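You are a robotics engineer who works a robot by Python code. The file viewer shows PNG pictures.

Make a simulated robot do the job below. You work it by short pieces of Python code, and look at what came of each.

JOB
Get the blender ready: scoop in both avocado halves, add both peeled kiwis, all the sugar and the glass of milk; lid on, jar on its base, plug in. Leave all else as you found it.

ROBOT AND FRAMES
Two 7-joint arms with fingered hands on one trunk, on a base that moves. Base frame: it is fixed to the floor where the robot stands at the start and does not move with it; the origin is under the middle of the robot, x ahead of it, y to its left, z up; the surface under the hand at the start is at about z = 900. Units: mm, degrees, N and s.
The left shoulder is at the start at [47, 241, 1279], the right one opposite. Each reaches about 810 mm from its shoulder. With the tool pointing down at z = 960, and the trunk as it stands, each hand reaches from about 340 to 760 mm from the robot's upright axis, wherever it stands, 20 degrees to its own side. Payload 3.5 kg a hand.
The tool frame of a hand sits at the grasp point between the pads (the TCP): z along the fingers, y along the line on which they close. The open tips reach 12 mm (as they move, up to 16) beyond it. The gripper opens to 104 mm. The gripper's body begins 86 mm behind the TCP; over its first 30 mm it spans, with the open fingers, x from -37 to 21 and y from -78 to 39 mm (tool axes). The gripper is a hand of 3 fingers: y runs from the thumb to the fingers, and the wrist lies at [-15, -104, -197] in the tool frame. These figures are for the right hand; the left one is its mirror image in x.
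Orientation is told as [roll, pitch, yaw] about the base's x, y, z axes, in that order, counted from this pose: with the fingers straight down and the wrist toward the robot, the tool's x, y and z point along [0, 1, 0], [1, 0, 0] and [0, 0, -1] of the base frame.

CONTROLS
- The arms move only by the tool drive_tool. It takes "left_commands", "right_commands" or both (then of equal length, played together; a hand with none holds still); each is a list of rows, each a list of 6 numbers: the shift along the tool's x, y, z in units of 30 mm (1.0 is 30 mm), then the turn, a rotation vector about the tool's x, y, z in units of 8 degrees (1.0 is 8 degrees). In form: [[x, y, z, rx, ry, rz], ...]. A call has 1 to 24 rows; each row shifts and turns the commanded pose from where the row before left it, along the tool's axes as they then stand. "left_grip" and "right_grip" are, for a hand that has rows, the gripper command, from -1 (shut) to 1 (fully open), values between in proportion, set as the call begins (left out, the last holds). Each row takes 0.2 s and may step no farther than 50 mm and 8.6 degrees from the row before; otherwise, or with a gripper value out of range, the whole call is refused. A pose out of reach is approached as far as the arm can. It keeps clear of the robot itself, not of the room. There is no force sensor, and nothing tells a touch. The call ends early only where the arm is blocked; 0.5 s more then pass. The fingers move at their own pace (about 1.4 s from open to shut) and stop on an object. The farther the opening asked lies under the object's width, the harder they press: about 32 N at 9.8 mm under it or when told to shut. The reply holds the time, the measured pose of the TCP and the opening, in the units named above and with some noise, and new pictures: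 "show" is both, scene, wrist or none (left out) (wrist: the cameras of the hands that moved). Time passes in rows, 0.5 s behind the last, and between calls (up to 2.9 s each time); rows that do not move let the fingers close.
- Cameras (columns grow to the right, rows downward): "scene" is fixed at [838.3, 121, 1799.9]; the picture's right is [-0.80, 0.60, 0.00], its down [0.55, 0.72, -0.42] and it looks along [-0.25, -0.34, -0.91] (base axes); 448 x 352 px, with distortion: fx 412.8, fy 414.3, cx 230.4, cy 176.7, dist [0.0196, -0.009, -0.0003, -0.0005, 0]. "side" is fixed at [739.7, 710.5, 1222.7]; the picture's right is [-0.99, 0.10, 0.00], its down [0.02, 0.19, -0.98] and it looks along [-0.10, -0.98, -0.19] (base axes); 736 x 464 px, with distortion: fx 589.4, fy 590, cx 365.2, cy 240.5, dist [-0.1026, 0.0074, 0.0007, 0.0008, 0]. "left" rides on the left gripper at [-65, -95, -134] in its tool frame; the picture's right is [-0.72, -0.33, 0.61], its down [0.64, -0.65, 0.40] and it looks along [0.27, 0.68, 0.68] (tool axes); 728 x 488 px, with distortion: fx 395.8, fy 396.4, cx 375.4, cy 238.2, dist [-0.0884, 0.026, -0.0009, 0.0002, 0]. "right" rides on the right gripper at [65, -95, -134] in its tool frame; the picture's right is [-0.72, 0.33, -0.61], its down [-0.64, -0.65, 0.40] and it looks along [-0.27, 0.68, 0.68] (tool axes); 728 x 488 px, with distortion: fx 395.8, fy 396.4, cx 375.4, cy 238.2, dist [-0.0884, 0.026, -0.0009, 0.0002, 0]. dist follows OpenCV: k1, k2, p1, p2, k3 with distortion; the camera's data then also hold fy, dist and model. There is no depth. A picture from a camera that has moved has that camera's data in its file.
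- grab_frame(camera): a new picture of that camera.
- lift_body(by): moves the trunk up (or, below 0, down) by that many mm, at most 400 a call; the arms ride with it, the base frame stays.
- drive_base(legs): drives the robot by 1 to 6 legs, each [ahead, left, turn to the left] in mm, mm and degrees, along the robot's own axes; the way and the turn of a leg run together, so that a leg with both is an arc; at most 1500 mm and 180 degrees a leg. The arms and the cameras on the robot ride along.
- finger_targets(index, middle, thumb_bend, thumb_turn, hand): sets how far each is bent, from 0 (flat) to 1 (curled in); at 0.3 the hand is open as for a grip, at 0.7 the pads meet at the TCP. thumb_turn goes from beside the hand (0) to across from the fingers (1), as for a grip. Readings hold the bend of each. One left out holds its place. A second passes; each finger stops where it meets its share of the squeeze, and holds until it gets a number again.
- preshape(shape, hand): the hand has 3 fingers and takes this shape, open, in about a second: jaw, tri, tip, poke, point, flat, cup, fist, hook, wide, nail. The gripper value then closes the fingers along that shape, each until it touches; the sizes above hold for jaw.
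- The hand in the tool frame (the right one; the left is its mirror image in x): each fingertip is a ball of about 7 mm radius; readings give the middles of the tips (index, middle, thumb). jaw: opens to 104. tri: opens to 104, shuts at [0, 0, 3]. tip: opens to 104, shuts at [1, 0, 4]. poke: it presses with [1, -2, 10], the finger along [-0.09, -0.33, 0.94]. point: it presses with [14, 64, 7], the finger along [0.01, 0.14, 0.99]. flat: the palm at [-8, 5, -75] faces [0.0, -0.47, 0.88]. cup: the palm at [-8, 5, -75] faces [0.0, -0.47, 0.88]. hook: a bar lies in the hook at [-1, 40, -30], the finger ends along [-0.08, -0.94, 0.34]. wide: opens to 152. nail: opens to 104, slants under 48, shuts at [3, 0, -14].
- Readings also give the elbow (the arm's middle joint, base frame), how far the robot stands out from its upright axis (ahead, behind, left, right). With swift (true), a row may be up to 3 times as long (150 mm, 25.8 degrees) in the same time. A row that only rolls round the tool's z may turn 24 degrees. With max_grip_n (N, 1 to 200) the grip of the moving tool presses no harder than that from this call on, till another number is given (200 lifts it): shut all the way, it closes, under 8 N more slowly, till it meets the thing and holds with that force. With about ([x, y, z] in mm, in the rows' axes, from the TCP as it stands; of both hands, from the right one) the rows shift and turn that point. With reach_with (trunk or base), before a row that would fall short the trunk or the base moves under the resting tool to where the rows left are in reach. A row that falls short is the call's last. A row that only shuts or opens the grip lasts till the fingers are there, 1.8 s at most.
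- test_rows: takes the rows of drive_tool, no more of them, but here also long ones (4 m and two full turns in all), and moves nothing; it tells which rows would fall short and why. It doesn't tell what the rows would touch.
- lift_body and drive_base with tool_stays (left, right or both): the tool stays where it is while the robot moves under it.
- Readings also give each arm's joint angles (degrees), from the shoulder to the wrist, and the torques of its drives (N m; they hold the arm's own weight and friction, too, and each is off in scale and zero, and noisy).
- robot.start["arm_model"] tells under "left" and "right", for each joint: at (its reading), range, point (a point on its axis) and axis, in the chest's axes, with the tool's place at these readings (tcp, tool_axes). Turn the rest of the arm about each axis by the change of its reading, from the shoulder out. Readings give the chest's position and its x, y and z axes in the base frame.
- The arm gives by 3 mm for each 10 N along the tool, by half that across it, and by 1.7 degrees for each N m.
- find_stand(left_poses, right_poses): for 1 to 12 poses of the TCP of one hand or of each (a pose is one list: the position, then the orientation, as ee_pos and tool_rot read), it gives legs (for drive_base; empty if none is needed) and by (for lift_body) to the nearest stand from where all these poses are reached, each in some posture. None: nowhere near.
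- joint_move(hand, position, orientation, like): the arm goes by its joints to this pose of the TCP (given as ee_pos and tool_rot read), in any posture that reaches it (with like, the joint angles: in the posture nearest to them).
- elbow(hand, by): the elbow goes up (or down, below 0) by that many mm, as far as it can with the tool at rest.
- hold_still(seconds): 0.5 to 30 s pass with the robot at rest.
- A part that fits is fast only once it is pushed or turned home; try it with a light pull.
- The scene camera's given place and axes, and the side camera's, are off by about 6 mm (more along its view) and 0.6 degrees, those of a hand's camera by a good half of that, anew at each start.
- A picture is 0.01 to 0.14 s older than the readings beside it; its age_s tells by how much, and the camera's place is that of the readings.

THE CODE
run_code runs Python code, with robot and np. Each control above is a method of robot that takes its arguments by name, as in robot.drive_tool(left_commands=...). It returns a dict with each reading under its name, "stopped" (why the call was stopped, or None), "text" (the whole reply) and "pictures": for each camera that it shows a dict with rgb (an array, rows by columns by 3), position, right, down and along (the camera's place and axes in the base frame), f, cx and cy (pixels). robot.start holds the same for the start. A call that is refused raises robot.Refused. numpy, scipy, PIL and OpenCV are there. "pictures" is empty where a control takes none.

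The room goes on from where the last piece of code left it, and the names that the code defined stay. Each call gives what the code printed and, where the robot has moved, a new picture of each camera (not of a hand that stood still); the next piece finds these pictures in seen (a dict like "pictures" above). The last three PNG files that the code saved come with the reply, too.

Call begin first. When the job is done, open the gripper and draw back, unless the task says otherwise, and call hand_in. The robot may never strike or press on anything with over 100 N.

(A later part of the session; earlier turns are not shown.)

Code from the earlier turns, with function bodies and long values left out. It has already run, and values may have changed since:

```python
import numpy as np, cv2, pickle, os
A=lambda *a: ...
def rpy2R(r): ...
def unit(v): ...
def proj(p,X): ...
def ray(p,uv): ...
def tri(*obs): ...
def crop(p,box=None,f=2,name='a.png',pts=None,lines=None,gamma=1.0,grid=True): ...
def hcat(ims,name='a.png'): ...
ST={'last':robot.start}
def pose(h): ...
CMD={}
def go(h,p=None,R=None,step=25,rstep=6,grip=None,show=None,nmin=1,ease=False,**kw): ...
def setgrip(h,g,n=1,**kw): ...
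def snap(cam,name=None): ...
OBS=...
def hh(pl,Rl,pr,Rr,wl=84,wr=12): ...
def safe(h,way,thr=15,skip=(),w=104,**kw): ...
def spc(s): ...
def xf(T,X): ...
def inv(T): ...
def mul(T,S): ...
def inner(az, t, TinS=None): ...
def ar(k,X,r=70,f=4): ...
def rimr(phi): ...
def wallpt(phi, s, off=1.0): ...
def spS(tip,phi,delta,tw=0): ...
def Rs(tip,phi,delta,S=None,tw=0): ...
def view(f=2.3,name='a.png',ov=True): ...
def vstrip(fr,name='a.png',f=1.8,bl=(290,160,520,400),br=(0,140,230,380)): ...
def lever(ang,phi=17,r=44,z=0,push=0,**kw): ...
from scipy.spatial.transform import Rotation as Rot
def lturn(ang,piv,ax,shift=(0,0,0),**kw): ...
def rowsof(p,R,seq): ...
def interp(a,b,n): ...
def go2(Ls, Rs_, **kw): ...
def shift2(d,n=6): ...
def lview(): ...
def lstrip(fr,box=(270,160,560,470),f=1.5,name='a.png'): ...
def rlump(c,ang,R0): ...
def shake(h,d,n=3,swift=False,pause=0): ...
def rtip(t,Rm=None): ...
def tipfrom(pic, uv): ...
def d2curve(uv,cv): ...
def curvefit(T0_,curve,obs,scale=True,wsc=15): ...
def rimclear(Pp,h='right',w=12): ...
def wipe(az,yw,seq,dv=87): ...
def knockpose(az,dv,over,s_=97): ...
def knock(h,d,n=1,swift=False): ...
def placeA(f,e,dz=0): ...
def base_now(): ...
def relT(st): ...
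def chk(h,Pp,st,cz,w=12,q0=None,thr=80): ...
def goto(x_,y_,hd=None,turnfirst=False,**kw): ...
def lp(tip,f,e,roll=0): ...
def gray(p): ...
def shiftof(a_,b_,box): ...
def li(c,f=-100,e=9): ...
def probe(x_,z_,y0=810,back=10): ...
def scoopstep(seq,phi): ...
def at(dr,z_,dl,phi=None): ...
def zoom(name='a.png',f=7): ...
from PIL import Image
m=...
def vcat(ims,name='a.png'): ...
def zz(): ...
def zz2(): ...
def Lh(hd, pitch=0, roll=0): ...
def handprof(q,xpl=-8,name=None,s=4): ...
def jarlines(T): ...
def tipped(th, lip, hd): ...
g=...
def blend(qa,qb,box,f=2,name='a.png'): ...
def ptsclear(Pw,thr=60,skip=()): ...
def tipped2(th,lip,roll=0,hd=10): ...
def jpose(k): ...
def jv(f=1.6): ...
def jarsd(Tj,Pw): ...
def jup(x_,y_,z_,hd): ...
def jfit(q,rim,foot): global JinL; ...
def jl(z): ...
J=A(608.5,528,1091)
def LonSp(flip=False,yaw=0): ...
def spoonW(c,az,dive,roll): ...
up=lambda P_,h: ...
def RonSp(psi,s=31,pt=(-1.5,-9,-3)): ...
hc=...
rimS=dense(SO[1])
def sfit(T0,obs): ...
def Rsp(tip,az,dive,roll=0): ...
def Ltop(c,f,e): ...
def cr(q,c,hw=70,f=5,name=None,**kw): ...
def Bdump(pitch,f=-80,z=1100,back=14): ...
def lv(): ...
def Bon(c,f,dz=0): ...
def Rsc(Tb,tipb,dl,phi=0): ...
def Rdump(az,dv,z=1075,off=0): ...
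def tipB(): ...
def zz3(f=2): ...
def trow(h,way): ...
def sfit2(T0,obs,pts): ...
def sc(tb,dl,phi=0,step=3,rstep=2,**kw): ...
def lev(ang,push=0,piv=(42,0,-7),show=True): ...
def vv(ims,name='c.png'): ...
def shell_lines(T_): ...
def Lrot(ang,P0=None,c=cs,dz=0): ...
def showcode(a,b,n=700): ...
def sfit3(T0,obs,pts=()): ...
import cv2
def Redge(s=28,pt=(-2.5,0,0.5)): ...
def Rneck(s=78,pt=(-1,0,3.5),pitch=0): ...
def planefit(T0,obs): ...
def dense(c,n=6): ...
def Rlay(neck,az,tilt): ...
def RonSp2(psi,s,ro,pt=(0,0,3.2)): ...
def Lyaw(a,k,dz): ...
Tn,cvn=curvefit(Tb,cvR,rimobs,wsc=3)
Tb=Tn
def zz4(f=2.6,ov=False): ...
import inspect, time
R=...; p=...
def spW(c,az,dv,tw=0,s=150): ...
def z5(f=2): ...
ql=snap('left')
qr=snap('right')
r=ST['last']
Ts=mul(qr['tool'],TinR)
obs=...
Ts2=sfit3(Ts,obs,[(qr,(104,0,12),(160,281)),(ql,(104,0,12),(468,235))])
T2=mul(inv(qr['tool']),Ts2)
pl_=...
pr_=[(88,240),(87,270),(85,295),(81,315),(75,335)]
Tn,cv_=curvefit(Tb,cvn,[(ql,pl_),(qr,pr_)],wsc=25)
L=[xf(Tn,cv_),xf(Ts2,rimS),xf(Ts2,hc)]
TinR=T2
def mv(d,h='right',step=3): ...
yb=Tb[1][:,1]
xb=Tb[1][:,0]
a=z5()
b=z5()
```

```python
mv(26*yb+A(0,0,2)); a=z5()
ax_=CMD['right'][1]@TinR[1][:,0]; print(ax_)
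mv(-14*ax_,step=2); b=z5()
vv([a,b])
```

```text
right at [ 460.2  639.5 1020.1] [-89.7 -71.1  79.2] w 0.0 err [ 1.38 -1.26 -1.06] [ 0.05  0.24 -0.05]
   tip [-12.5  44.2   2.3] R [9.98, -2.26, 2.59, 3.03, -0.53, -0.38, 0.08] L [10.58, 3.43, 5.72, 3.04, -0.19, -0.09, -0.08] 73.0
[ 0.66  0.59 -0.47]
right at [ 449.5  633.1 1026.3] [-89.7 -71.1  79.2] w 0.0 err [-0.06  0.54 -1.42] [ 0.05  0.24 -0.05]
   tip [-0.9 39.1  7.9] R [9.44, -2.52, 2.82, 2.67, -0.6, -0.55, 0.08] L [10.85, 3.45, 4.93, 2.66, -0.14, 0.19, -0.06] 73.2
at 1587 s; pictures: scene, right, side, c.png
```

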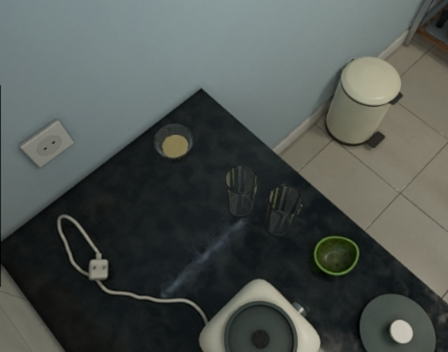

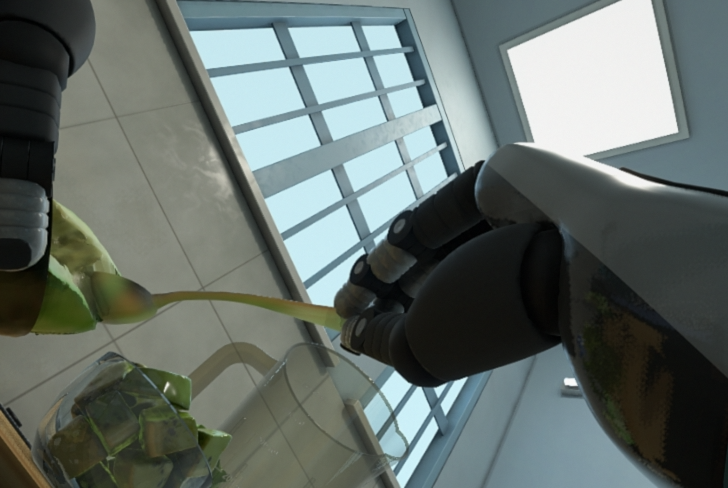

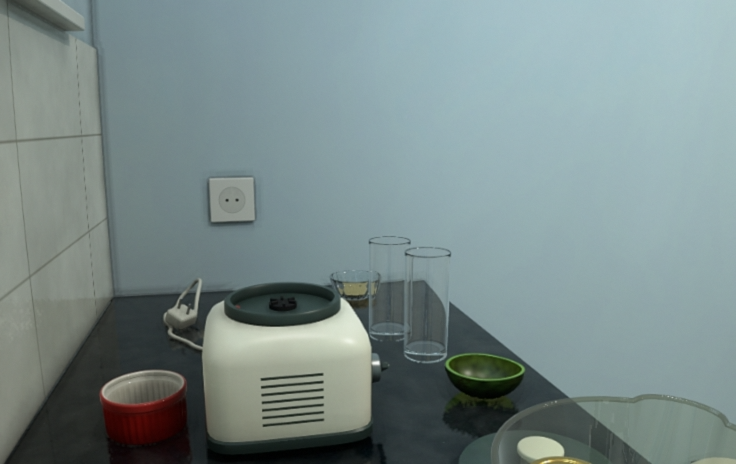

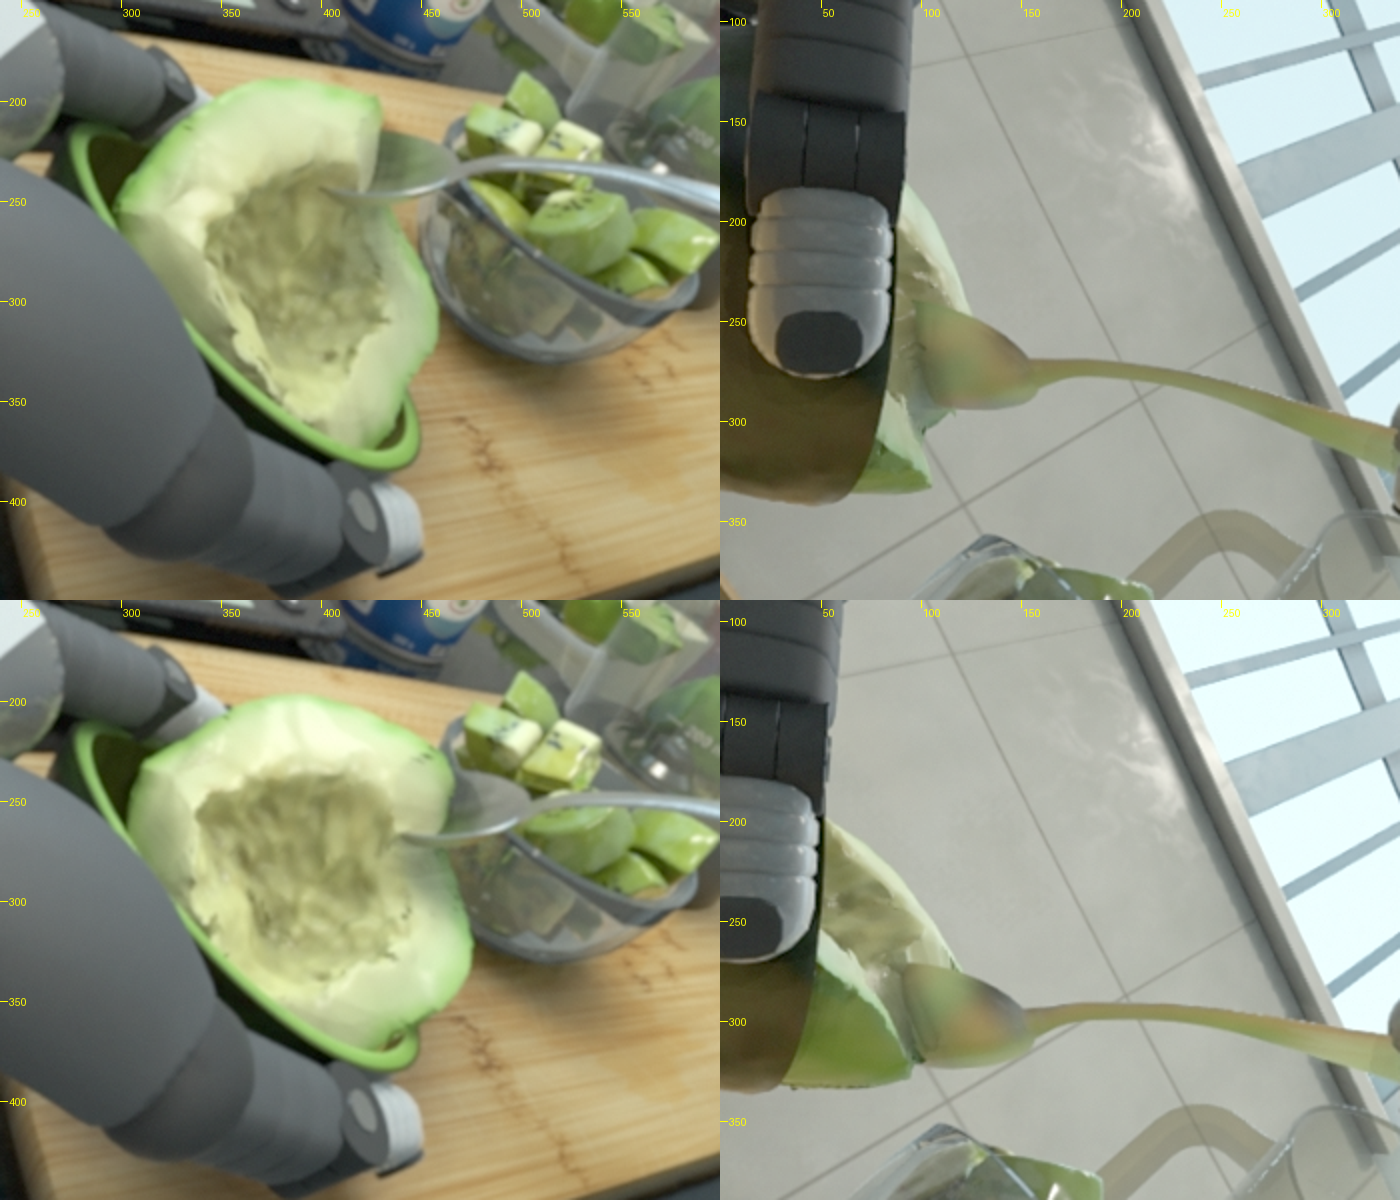

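```python
for t in [((0,25,15),45,-16),((0,15,32),65,-16),((0,8,55),85,-16)]:
    print(chk('right',Rsc(Tb,*t),base_now(),1308))
sc((0,25,15),45,-16,rstep=3); sc((0,15,32),65,-16,rstep=3); a=z5()
sc((0,8,50),85,-16,rstep=3); b=z5()
vv([a,b])
```

```text
([46, 13, -91, 97, -69, -75, 64], 0.0, {'counter': (73, 'hand12')})
([54, 5, -84, 102, -39, -76, 32], 0.1, {})
([66, -9, -78, 90, -13, -83, 12], 0.0, {})
right at [ 455.4  667.6 1073.7] [-70.8 -52.6  58.3] w 0.0 err [ 1.54 -2.17 -0.9 ] [0.15 0.19 0.39]
   tip [-0.2 25.7 15.1] R [9.84, -3.02, 3.62, 3.95, -1.16, -0.13, 0.19] L [10.64, 3.02, 5.36, 2.84, -0.17, 0.05, -0.12] 73.1
right at [ 476.6  705.8 1116.5] [-64.6 -33.2  52.1] w 0.0 err [ 1.   -0.86 -1.64] [0.08 0.09 0.11]
   tip [-0.9 15.2 31.6] R [11.6, -3.31, 4.37, 3.92, -1.07, 0.3, 0.11] L [10.64, 3.27, 5.43, 2.99, -0.21, 0.01, -0.07] 73.1
right at [ 508.6  745.3 1144.9] [-61.1 -13.8  49. ] w 0.0 err [ 2.74 -0.22 -1.88] [ 0.35 -0.04  0.07]
   tip [-3.1  9.2 49.4] R [12.41, -2.3, 4.85, 2.38, -1.19, 0.17, 0.06] L [10.47, 3.48, 5.45, 3.11, -0.18, -0.02, -0.09] 73.2
at 1601 s; pictures: scene, right, side, c.png
```

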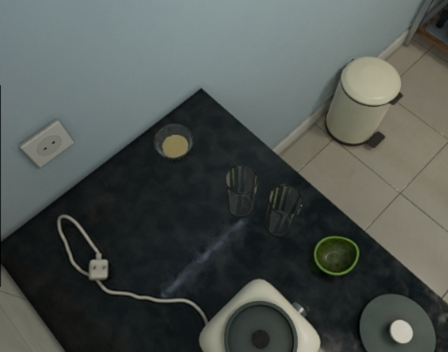

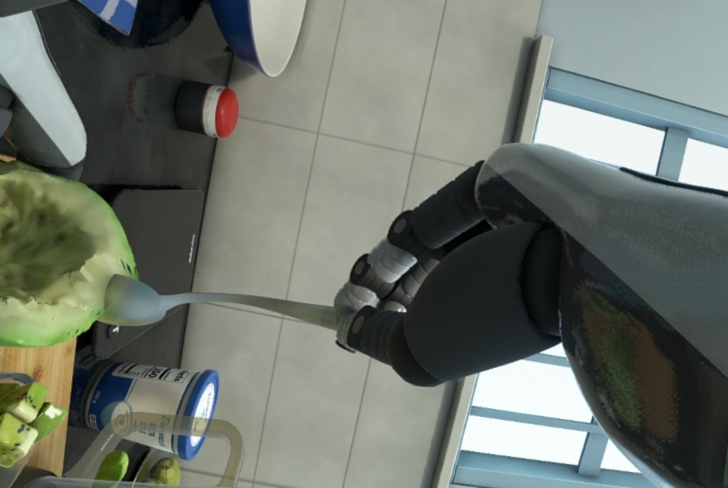

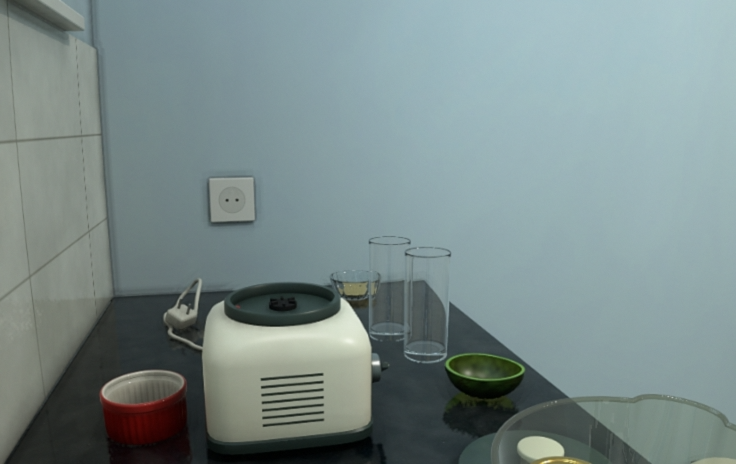

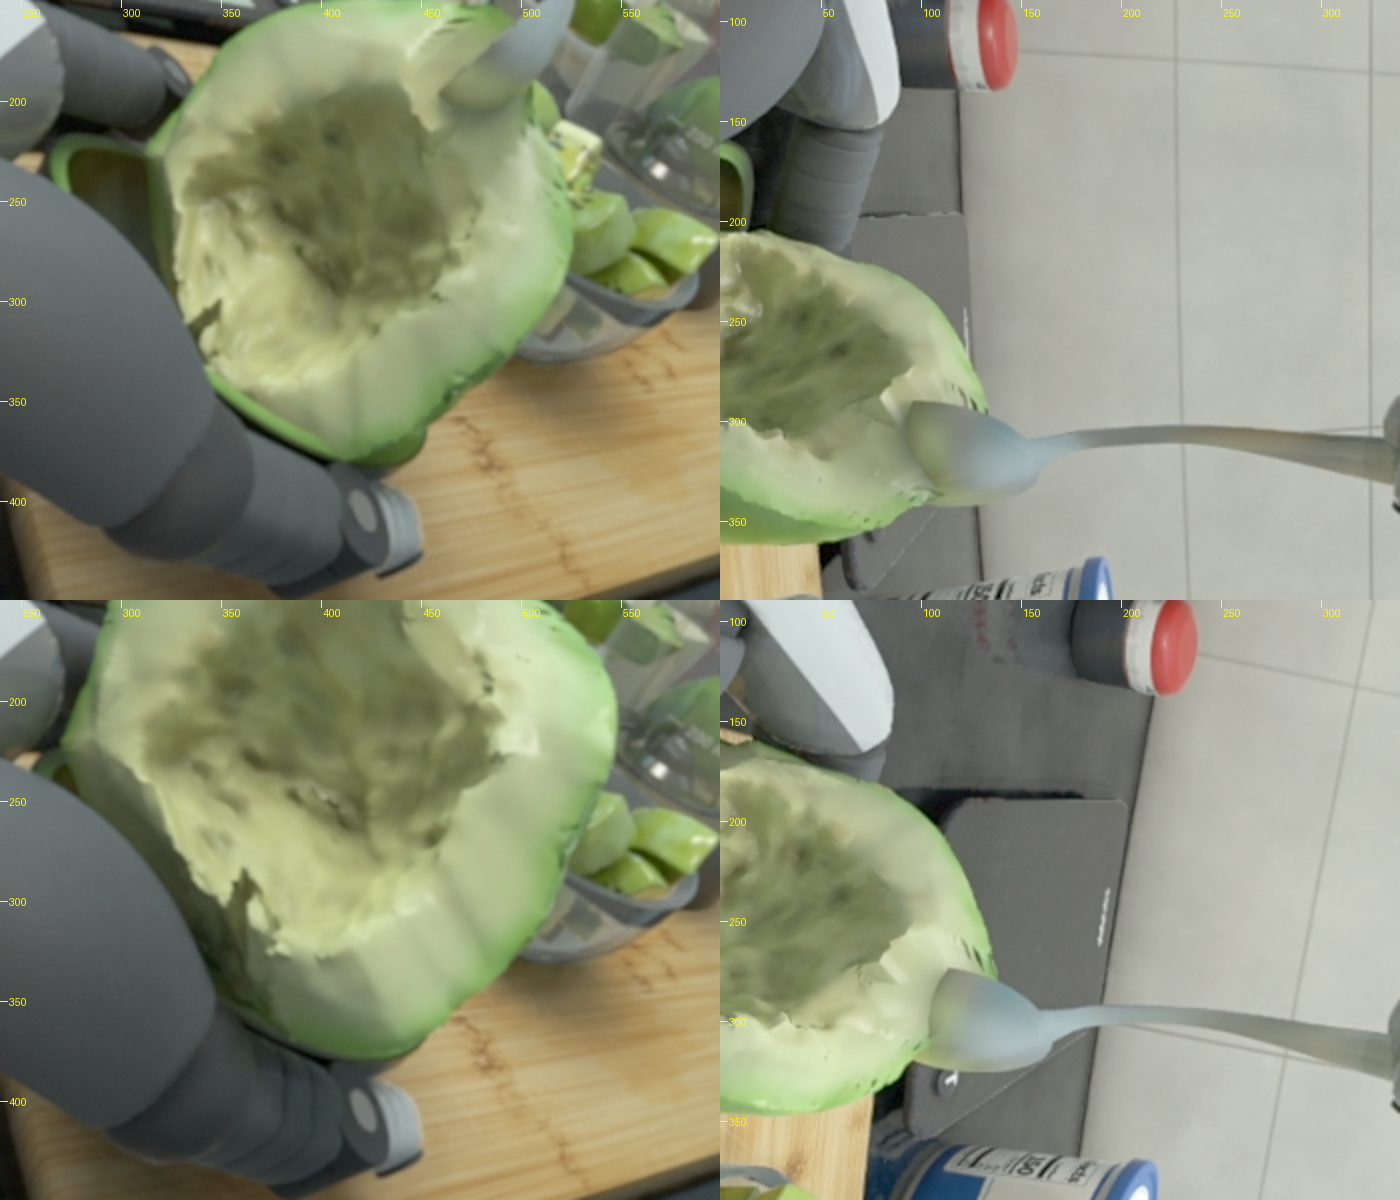

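```python
def z6(f=2):
    q3=snap('left'); q4=snap('right')
    a=crop(q3,(240,20,620,420),f*0.75,None,gamma=.7); b=crop(q4,(0,120,400,420),f,None,gamma=.7)
    im=Image.new('RGB',(a.width+b.width,a.height)); im.paste(a,(0,0)); im.paste(b,(a.width,0)); return im
mv(A(0,0,28)+6*yb,step=5); a=z6()
robot.hold_still(seconds=3); b=z6()
vv([a,b])
```

```text
right at [ 512.9  742.9 1172.9] [-61.1 -13.8  48.9] w 0.0 err [ 2.    0.6  -2.26] [ 0.35 -0.04 -0.03]
   tip [-1.1 15.9 77. ] R [13.6, -1.35, 5.24, 1.8, -0.99, 0.1, 0.01] L [10.98, 3.41, 5.29, 3.15, -0.17, 0.08, -0.09] 73.2
at 1605 s; pictures: scene, right, side, c.png
```

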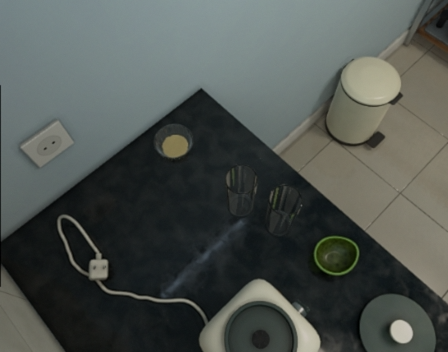

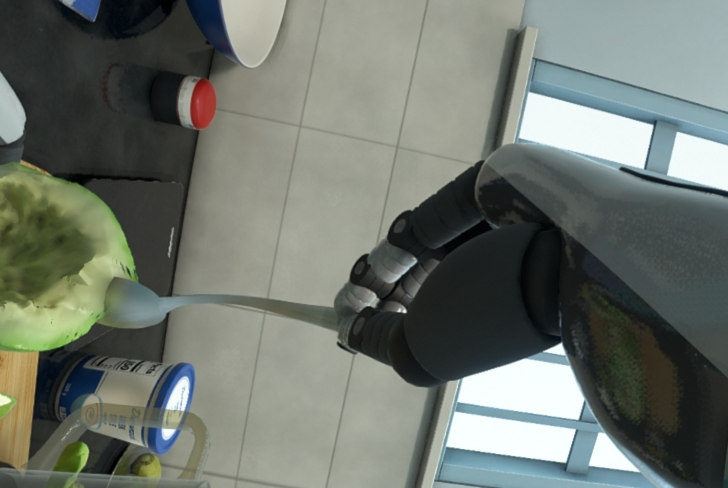

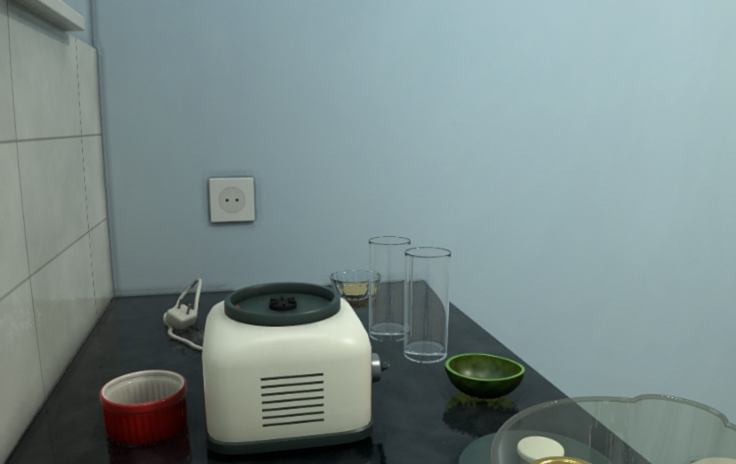

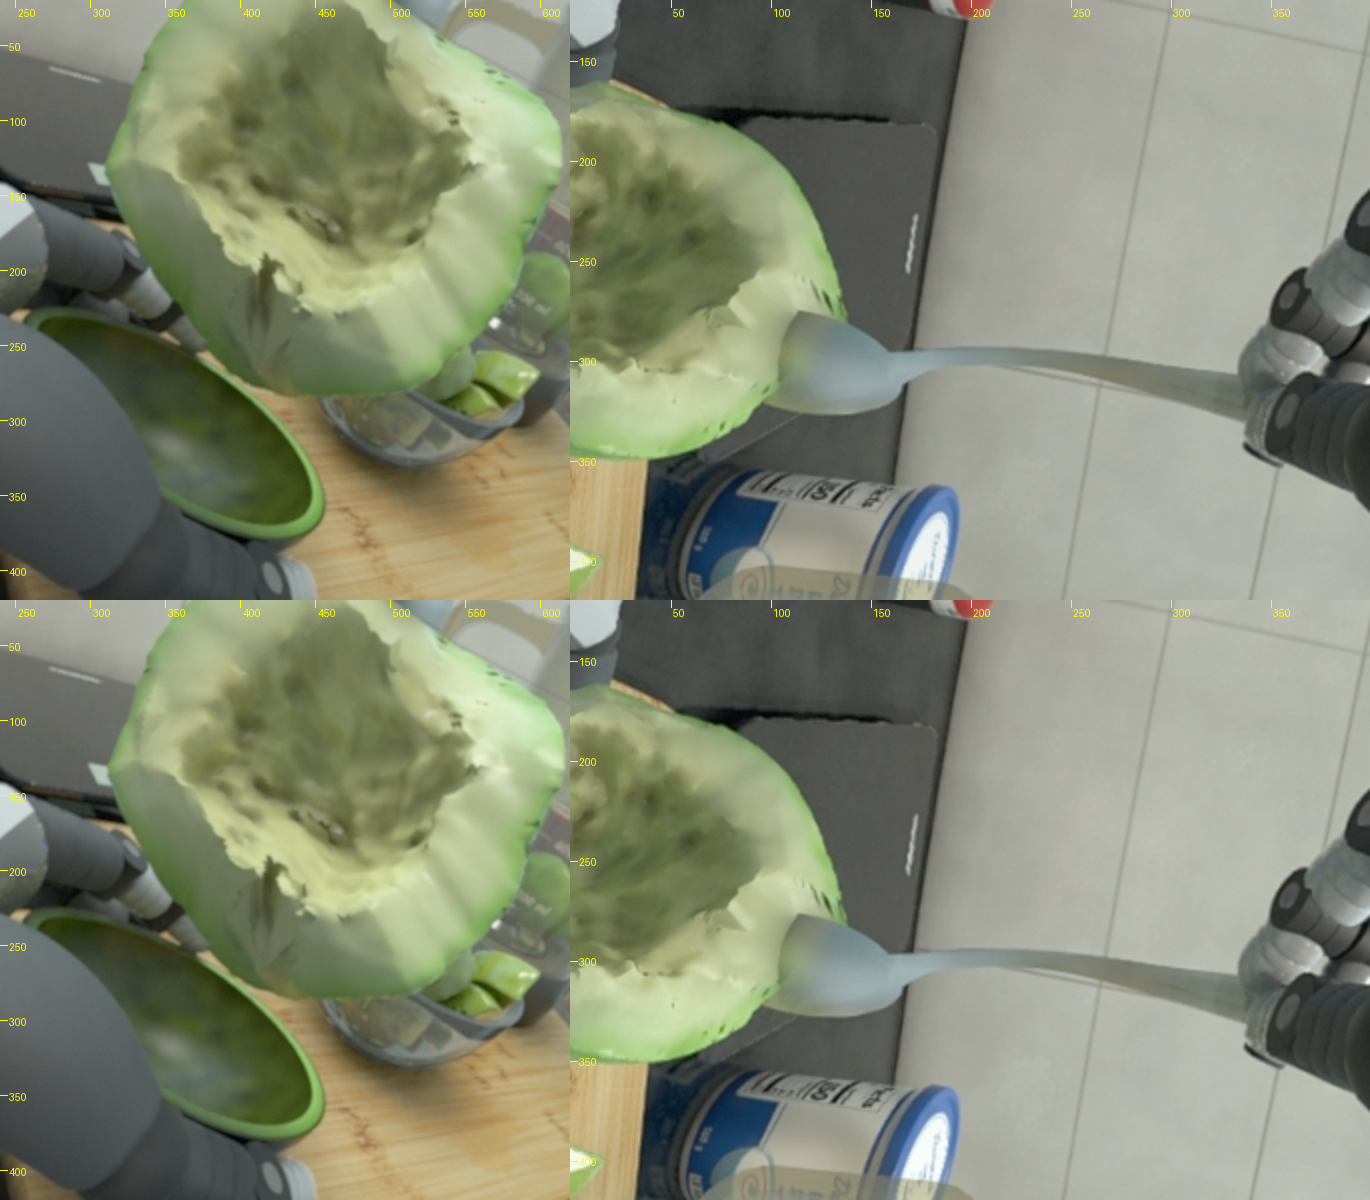

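```python
ql=snap('left'); qr=snap('right')
print(tri((ql,(440,75)),(qr,(40,235))), tri((ql,(555,130)),(qr,(20,305))), tri((ql,(358,125)),(qr,(15,185))))
Ts=mul(qr['tool'],TinR); print(xf(Ts,A(168,0,7.7)))
# rays of outline
for uv in [(450,282),(312,128),(613,120),(400,255),(540,252)]:
    o,d=ray(ql,uv); print(uv,np.round(o),np.round(d,2))
p,R=CMD['right']
for d in [(0,0,140),(100,-50,140),(110,-130,140),(75,-200,140),(75,-200,40)]:
    print(d,chk('right',(p+A(d),R),base_now(),1308))
hcat([crop(ql,(250,0,650,320),2,None),crop(qr,(0,100,400,420),2,None)],'c.png')
```

```text
(array([ 500.24,  754.11, 1041.24]), [1.4, 1.4]) (array([ 490.05,  726.06, 1043.49]), [2.3, 2.3]) (array([ 502.18,  769.94, 1023.64]), [0.5, 0.5])
[[ 528.21  738.37 1028.92]]
Traceback (most recent call last):
  File "code415", line 6, in <module>
    o,d=ray(ql,uv); print(uv,np.round(o),np.round(d,2))
    ^^^
ValueError: not enough values to unpack (expected 2, got 1)
at 1605 s; pictures: none, as the robot has not moved
```

```python
from matplotlib.path import Path as MP
ol=[(450,282),(410,270),(385,243),(350,205),(325,165),(312,128),(330,70),(345,25),(380,-60),(480,-80),(560,20),(575,65),(613,110),(612,150),(590,190),(575,220),(540,255),(510,278)]
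orr=[(-120,200),(-60,150),(0,162),(20,162),(50,177),(85,182),(115,205),(130,240),(138,278),(120,300),(100,315),(60,342),(25,350),(0,347),(-60,340),(-120,300)]
g=np.mgrid[450:600:4,680:820:4,940:1090:4].reshape(3,-1).T.astype(float)
m=MP(ol).contains_points(proj(ql,g))&MP(orr).contains_points(proj(qr,g)); h_=g[m]; print(len(h_),h_.min(0),h_.max(0),h_.mean(0).round())
print(ql['position'],qr['position'])
p,R=CMD['right']
for d in [(0,0,140),(100,-50,140),(110,-130,140),(75,-200,140),(75,-200,40)]:
    print(d,chk('right',(p+A(d),R),base_now(),1308))
hcat([crop(ql,(250,0,650,320),2,None,lines=[xf(Ts,rimS)]),crop(qr,(0,100,400,420),2,None,lines=[xf(Ts,rimS)])],'c.png')
```

```text
Traceback (most recent call last):
  File "code416", line 1, in <module>
    from matplotlib.path import Path as MP
ModuleNotFoundError: No module named 'matplotlib'
at 1605 s; pictures: none, as the robot has not moved
```

```python
def inpoly(poly,uv):
    c_=np.array(poly,np.float32).reshape(-1,1,2); return np.array([cv2.pointPolygonTest(c_,(float(a),float(b)),False)>=0 for a,b in uv])
ol=[(450,282),(410,270),(385,243),(350,205),(325,165),(312,128),(330,70),(345,25),(380,-60),(480,-80),(560,20),(575,65),(613,110),(612,150),(590,190),(575,220),(540,255),(510,278)]
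orr=[(-120,200),(-60,150),(0,162),(20,162),(50,177),(85,182),(115,205),(130,240),(138,278),(120,300),(100,315),(60,342),(25,350),(0,347),(-60,340),(-120,300)]
g=np.mgrid[450:600:4,680:820:4,940:1090:4].reshape(3,-1).T.astype(float)
m=inpoly(ol,proj(ql,g))&inpoly(orr,proj(qr,g)); h_=g[m]; print(len(h_),h_.min(0),h_.max(0),h_.mean(0).round())
print(ql['position'],qr['position'])
p,R=CMD['right']
for d in [(0,0,140),(100,-50,140),(110,-130,140),(75,-200,140),(75,-200,40)]:
    print(d,chk('right',(p+A(d),R),base_now(),1308))
hcat([crop(ql,(250,0,650,320),2,None,lines=[xf(Ts,rimS)]),crop(qr,(0,100,400,420),2,None,lines=[xf(Ts,rimS)])],'c.png')
```

```text
11927 [450. 680. 940.] [ 598.  776. 1072.] [ 539.  731. 1008.]
[ 409.29  802.65 1057.73] [ 343.55  770.81 1159.18]
(0, 0, 140) ([93, -10, -72, 88, 13, -89, 10], 0.0, {})
(100, -50, 140) ([95, -6, -73, 69, 17, -68, 5], 0.0, {})
(110, -130, 140) ([94, 7, -73, 78, 21, -65, 2], 0.2, {})
(75, -200, 140) ([92, 21, -71, 95, 24, -67, 2], 0.0, {})
(75, -200, 40) ([84, 24, -80, 97, 11, -63, 13], 0.0, {})
at 1605 s; pictures: c.png
```

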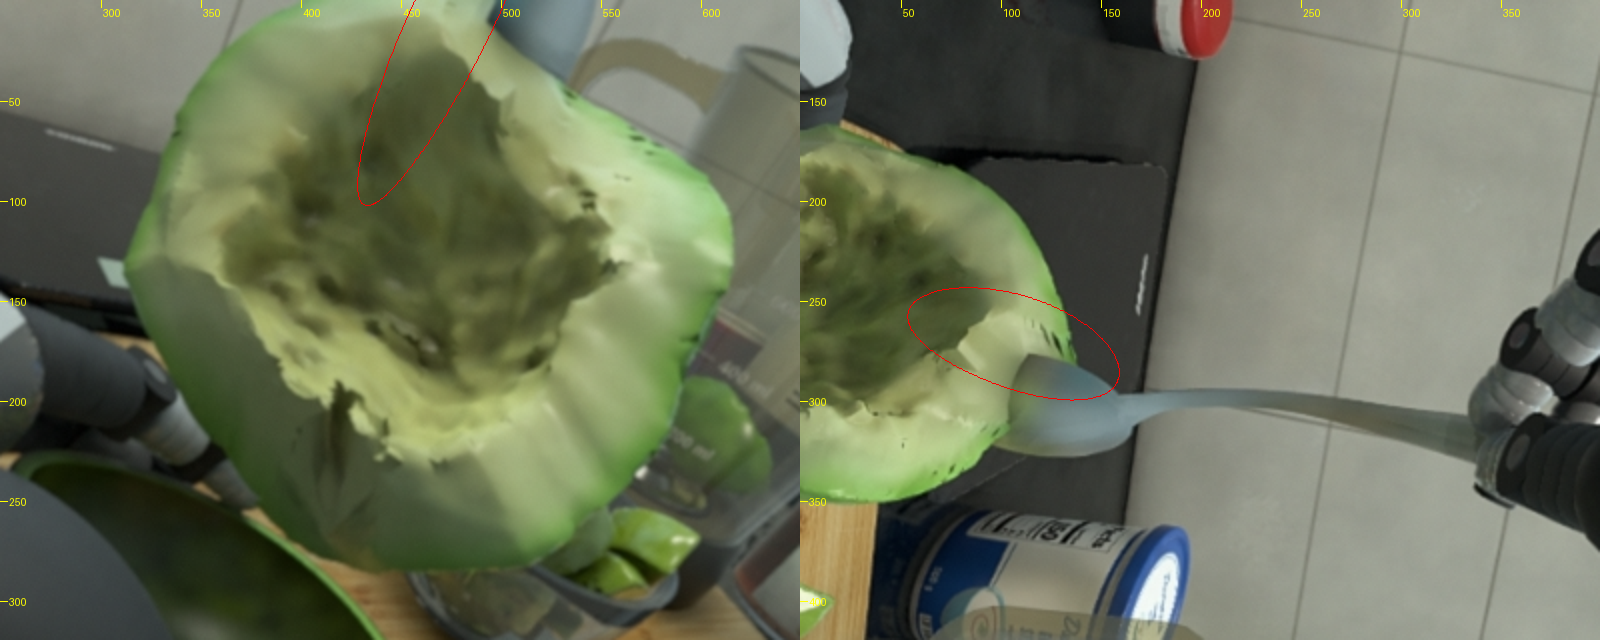

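```python
p0_,R0_=CMD['right']
way=[(p0_+A(d),R0_) for d in [(20,-5,70),(70,-30,140),(125,-70,140),(130,-140,140),(101,-217,140)]]
safe('right',way,thr=15,w=12,step=9)
robot.hold_still(seconds=0.5)
qs=snap('side','s.png'); qr=snap('right','r.png'); ql=snap('left','l.png')
```

```text
right at [ 609.1  525.2 1315. ] [-61.5 -13.9  49.1] w 0.0 err [-2.8  -0.1  -0.16] [ 0.17 -0.4   0.07]
at 1616 s; pictures: scene, right, left, side
```

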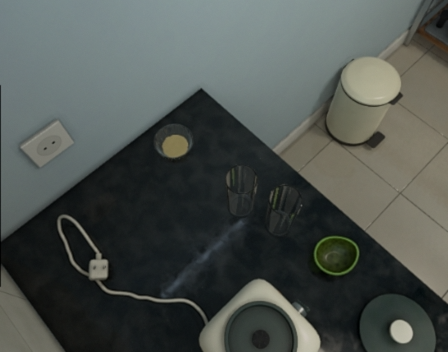

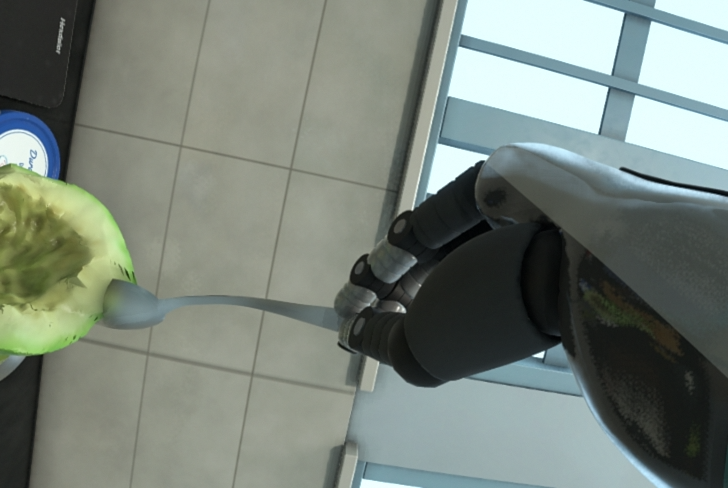

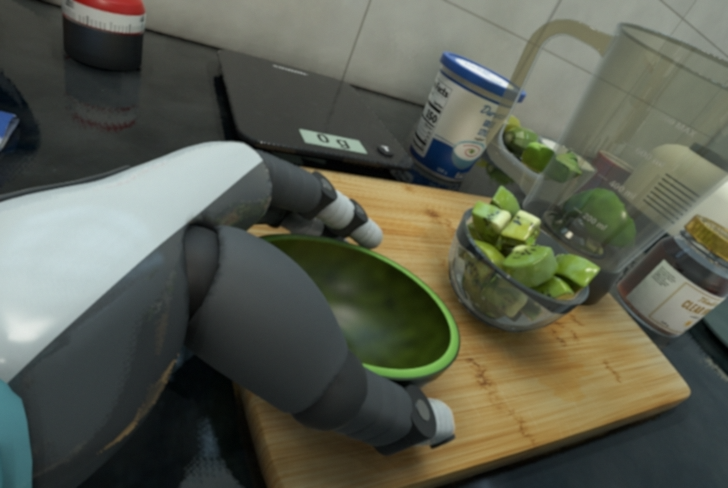

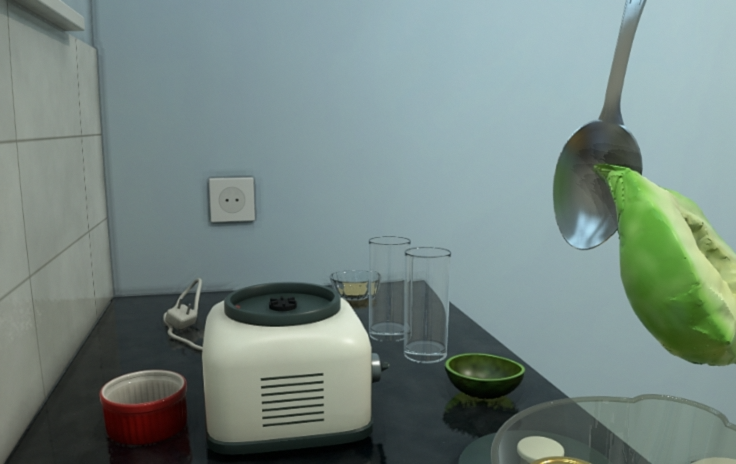

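```python
Ts=mul(qr['tool'],TinR)
obs=[(qs,rimS,[(554,185),(558,160),(570,135),(585,124),(630,130),(641,155),(556,210),(565,237),(582,249),(600,246),(615,232)]),
     (qs,hc,[(613,100),(620,65),(628,30),(635,3)]),
     (qr,rimS,[(115,279),(135,282),(150,290),(160,299)]),
     (qr,hc,[(180,300),(215,299),(250,303),(290,311),(325,317)])]
Ts2=sfit3(Ts,obs); T2=mul(inv(qr['tool']),Ts2)
print(T2[0].round(1),T2[1].round(2),'tip tool',xf(T2,A(168,0,7.7)).round(1),'s25',xf(T2,spc(25)).round(1)); print('tip',xf(Ts2,A(168,0,7.7)),Ts2[1].round(2))
print('pin',tri((qs,(600,166)),(qr,(125,290))))
os_=[(595,165),(630,168),(680,195),(720,235),(790,300),(780,350),(736,363),(700,364),(670,352),(640,318),(622,275),(618,215)]
orr=[(-120,200),(-60,150),(0,163),(20,163),(50,177),(85,186),(115,215),(130,250),(138,278),(120,300),(100,320),(60,346),(25,355),(0,352),(-60,340),(-120,300)]
g=np.mgrid[520:700:4,440:620:4,1080:1240:4].reshape(3,-1).T.astype(float)
m=inpoly(os_,proj(qs,g))&inpoly(orr,proj(qr,g)); h_=g[m]; print(len(h_),h_.min(0),h_.max(0),h_.mean(0).round())
rimJ=A(J[0],J[1],1091)+62*np.c_[np.cos(np.linspace(0,6.3,60)),np.sin(np.linspace(0,6.3,60)),np.zeros(60)]
hcat([crop(qs,(470,0,736,464),2,None,lines=[xf(Ts2,rimS),xf(Ts2,hc),rimJ,A((J[0],J[1],1091),(J[0],J[1],1250))]),crop(qr,(0,0,400,464),2,None,lines=[xf(Ts2,rimS),xf(Ts2,hc)])],'c.png')
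```

```text
[ 1.3 -5.2 -1.  -5.7 -4.  -3.2] 1.37
[-17.3  -0.6 -13.3] [[ 0.73  0.67  0.1 ]
 [-0.25  0.13  0.96]
 [ 0.63 -0.73  0.26]] tip tool [[106.6 -35.3  95. ]] s25 [[ 1.4 -3.3  3.4]]
tip [[ 634.92  502.35 1170.34]] [[ 0.15 -0.6   0.78]
 [-0.15  0.77  0.62]
 [-0.98 -0.21  0.02]]
pin (array([ 632.49,  512.26, 1201.67]), [0.7, 0.7])
2526 [ 568.  484. 1132.] [ 640.  560. 1200.] [ 604.  524. 1165.]
at 1616 s; pictures: c.png
```

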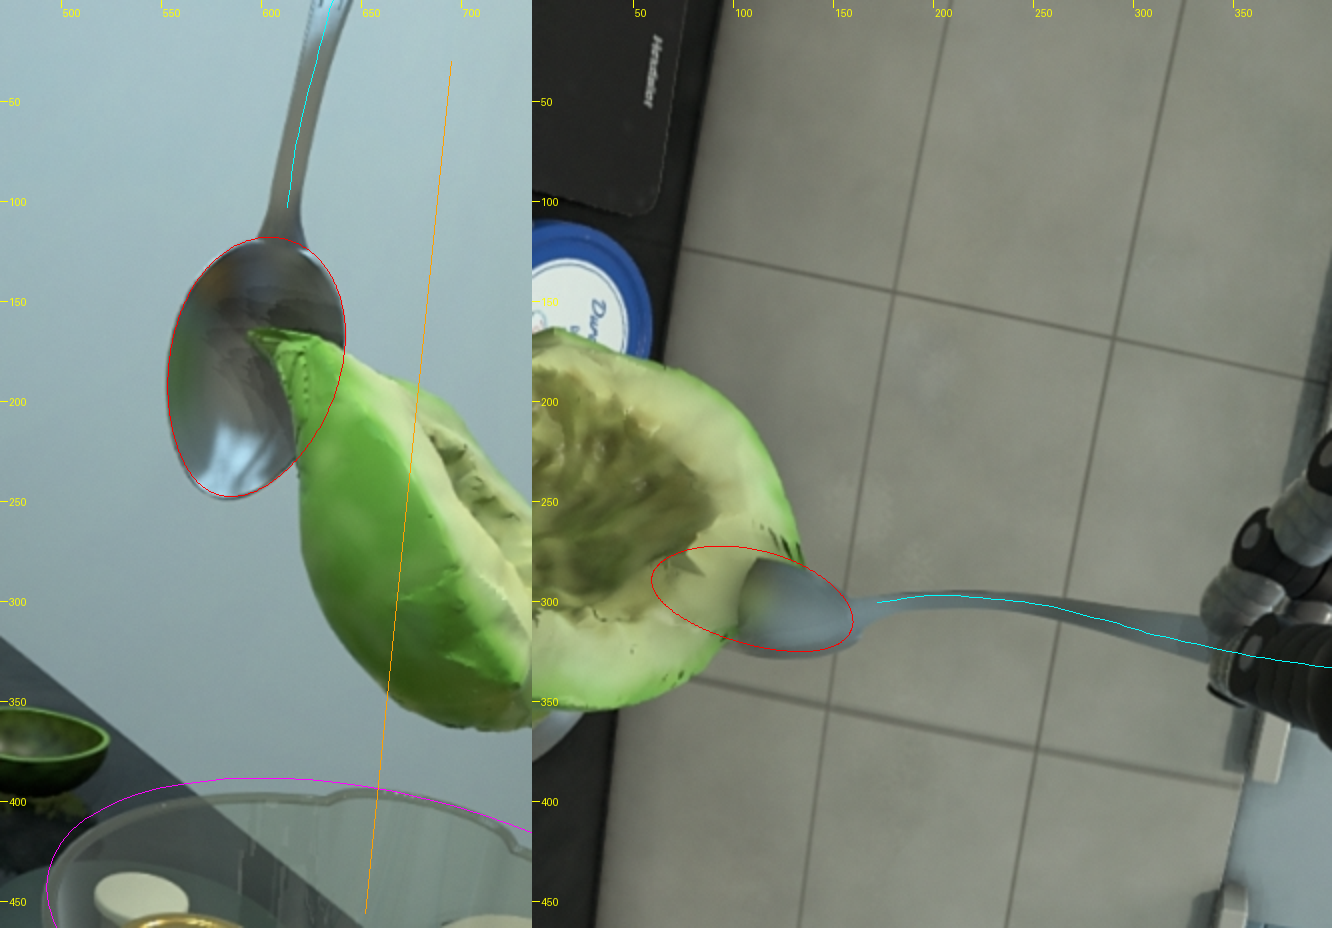

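```python
TinR=T2
p,R=CMD['right']; pin=A(632.5,512.3,1201.7)+(p-pose('right')[0])
d=A(2,3,-72); ys=Ts2[1][:,1].copy(); ys[2]=0; ys=unit(ys)
def rotabout(Pp,c,ax,ang):
    Rr=Rot.from_rotvec(unit(A(ax))*np.radians(ang)).as_matrix(); return (A(c)+Rr@(Pp[0]-A(c)),Rr@Pp[1])
P1=(p+d,R); pin1=pin+d
P2=rotabout(P1,pin1,ys,20); P3=rotabout(P1,pin1,ys,42)
for Pq in (P1,P2,P3): print(chk('right',Pq,base_now(),1308), xf(mul(Pq,TinR),A(168,0,7.7)).round())
safe('right',[P1],thr=10,w=12,step=7); a=crop(snap('side'),(440,150,736,464),2,None)
safe('right',[P2,P3],thr=10,w=12,step=10,rstep=4); robot.hold_still(seconds=1); b=crop(snap('side'),(440,150,736,464),2,None)
hcat([a,b],'c.png')
```

```text
([95, 23, -88, 90, 19, -56, 17], 0.1, {}) [[ 637.  506. 1100.]]
([103, 7, -93, 64, 47, -56, -10], 0.0, {}) [[ 629.  500. 1104.]]
([101, -21, -99, 4, 75, -59, -54], 58.9, {}) [[ 622.  494. 1112.]]
right at [ 614.7  526.2 1241.8] [-61.6 -13.8  49. ] w 0.0 err [ 0.8  -2.1  -1.36] [ 0.03 -0.41 -0.05]
Traceback (most recent call last):
  File "code420", line 10, in <module>
    safe('right',[P2,P3],thr=10,w=12,step=10,rstep=4); robot.hold_still(seconds=1); b=crop(snap('side'),(440,150,736,464),2,None)
    ~~~~^^^^^^^^^^^^^^^^^^^^^^^^^^^^^^^^^^^^^^^^^^^^^
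  File "code44", line 10, in safe
    if bad or worst>3: raise RuntimeError('unsafe %s ikerr %.1f q %s'%(bad,worst,np.round(q)))
                       ^^^^^^^^^^^^^^^^^^^^^^^^^^^^^^^^^^^^^^^^^^^^^^^^^^^^^^^^^^^^^^^^^^^^^^^
RuntimeError: unsafe {} ikerr 46.6 q [101. -23. -92.   5.  68. -59. -54.]
at 1618 s; pictures: scene, right, side
```

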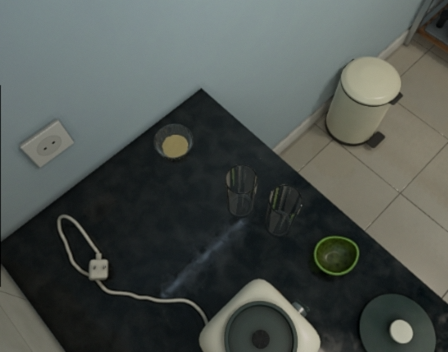

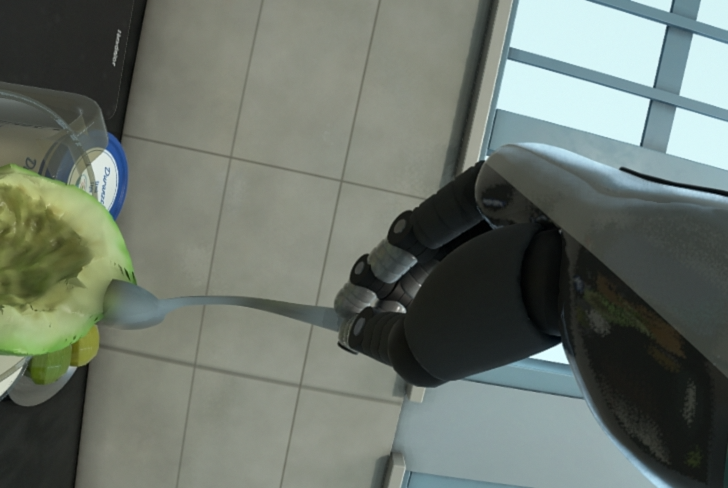

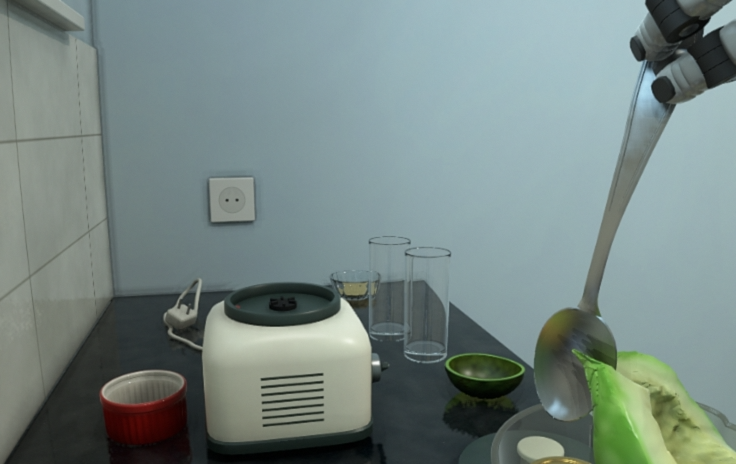

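```python
P3=rotabout((P1[0]+A(-4,0,-12),P1[1]),pin1+A(-4,0,-12),ys,29); print(chk('right',P3,base_now(),1308))
safe('right',[P2,P3],thr=10,w=12,step=10,rstep=4); robot.hold_still(seconds=1)
```

```text
([102, -3, -93, 48, 56, -58, -24], 0.0, {})
right at [ 654.9  562.9 1221.2] [-55.6  14.9  49. ] w 0.0 err [ 0.8  -0.16 -0.81] [ 0.27  0.16 -0.13]
at 1622 s; pictures: scene, right, side
```

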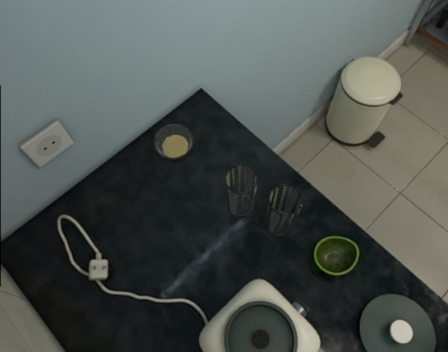

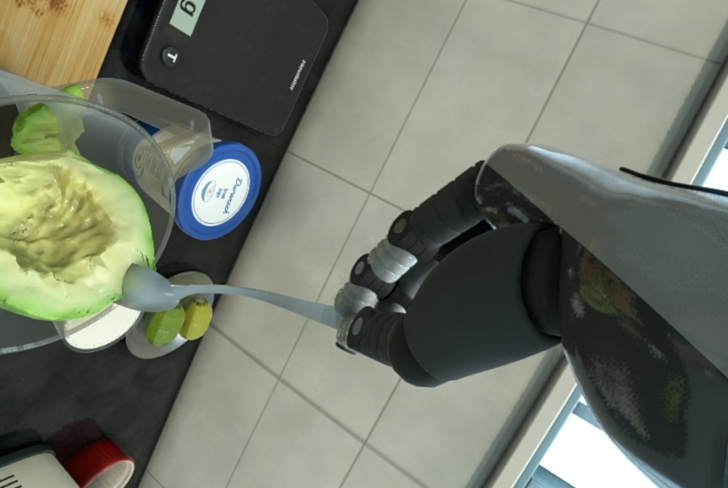

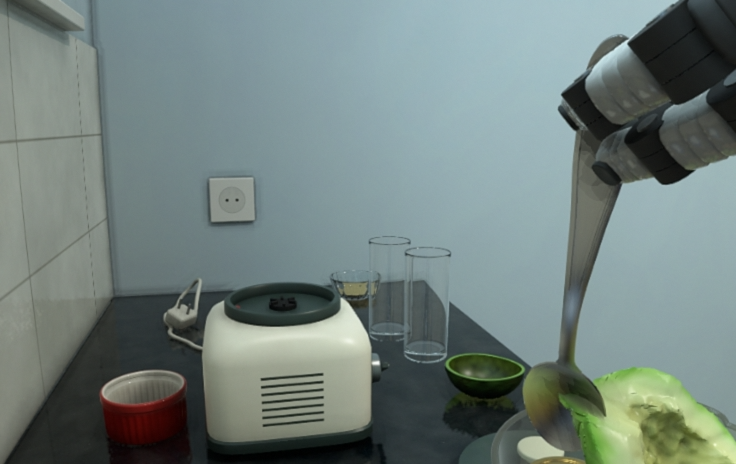

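```python
PR=(P1[0]+A(0,0,42),P1[1])
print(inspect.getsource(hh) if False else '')
for tilt in (-64,-75,-85):
  for yaw in (6,-10,-25):
    Pl=(A(603,537,1136),rpy2R([tilt,0,yaw]))
    print(tilt,yaw,chk('left',Pl,base_now(),1308,w=70),hh(Pl[0],Pl[1],PR[0],PR[1],70,12))
print({k:v for k,v in OBS.items() if 'jar' in k.lower() or 'avo' in k})
```

```text
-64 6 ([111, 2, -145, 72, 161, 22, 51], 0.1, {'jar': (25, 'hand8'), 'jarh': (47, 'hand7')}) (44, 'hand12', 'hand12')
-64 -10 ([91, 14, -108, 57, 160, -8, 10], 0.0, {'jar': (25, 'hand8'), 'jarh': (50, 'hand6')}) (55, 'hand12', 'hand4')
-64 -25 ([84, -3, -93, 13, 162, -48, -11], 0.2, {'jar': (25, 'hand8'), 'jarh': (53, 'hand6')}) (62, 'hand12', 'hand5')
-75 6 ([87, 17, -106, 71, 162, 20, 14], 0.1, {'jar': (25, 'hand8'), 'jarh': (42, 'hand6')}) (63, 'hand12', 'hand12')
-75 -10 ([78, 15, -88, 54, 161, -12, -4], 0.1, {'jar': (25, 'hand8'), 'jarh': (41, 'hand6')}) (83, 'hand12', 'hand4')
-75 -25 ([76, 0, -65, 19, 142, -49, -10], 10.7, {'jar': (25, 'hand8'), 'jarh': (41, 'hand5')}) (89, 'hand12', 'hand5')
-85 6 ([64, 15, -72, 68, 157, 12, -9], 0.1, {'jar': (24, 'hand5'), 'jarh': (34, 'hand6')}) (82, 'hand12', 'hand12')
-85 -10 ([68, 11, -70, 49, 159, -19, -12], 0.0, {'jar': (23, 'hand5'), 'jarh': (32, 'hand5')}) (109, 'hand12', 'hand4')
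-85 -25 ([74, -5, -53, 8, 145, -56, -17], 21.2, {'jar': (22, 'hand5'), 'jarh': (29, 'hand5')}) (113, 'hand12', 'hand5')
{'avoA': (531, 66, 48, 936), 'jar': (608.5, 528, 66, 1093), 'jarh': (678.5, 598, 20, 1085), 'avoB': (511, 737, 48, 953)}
at 1622 s; pictures: none, as the robot has not moved
```

```python
safe('right',[P2,P1,PR],thr=10,w=12,step=10,rstep=4)
setgrip('left',1,3,max_grip_n=5)
pl,Rl=CMD['left']; zl=Rl[:,2]
safe('left',[(pl-zl*12+A(0,0,8),Rl),(pl-zl*20+A(0,0,60),Rl)],thr=-30,skip=('avoB',),w=104,step=6)
```

```text
right at [ 613.7  527.  1283.1] [-61.2 -13.7  49. ] w 0.0 err [-0.2  -1.3  -2.06] [ 0.21 -0.05  0.05]
left at [512.2 724.8 941.1] [-64.   -0.1   6.2] w 98.3 err [1.07 1.62 0.02] [ 0.01 -0.1   0.2 ]
left at [ 510.   741.  1010.2] [-64.   -0.1   6.2] w 98.3 err [ 0.75 -0.06  0.36] [ 0.01 -0.1   0.2 ]
at 1633 s; pictures: scene, right, left, side
```

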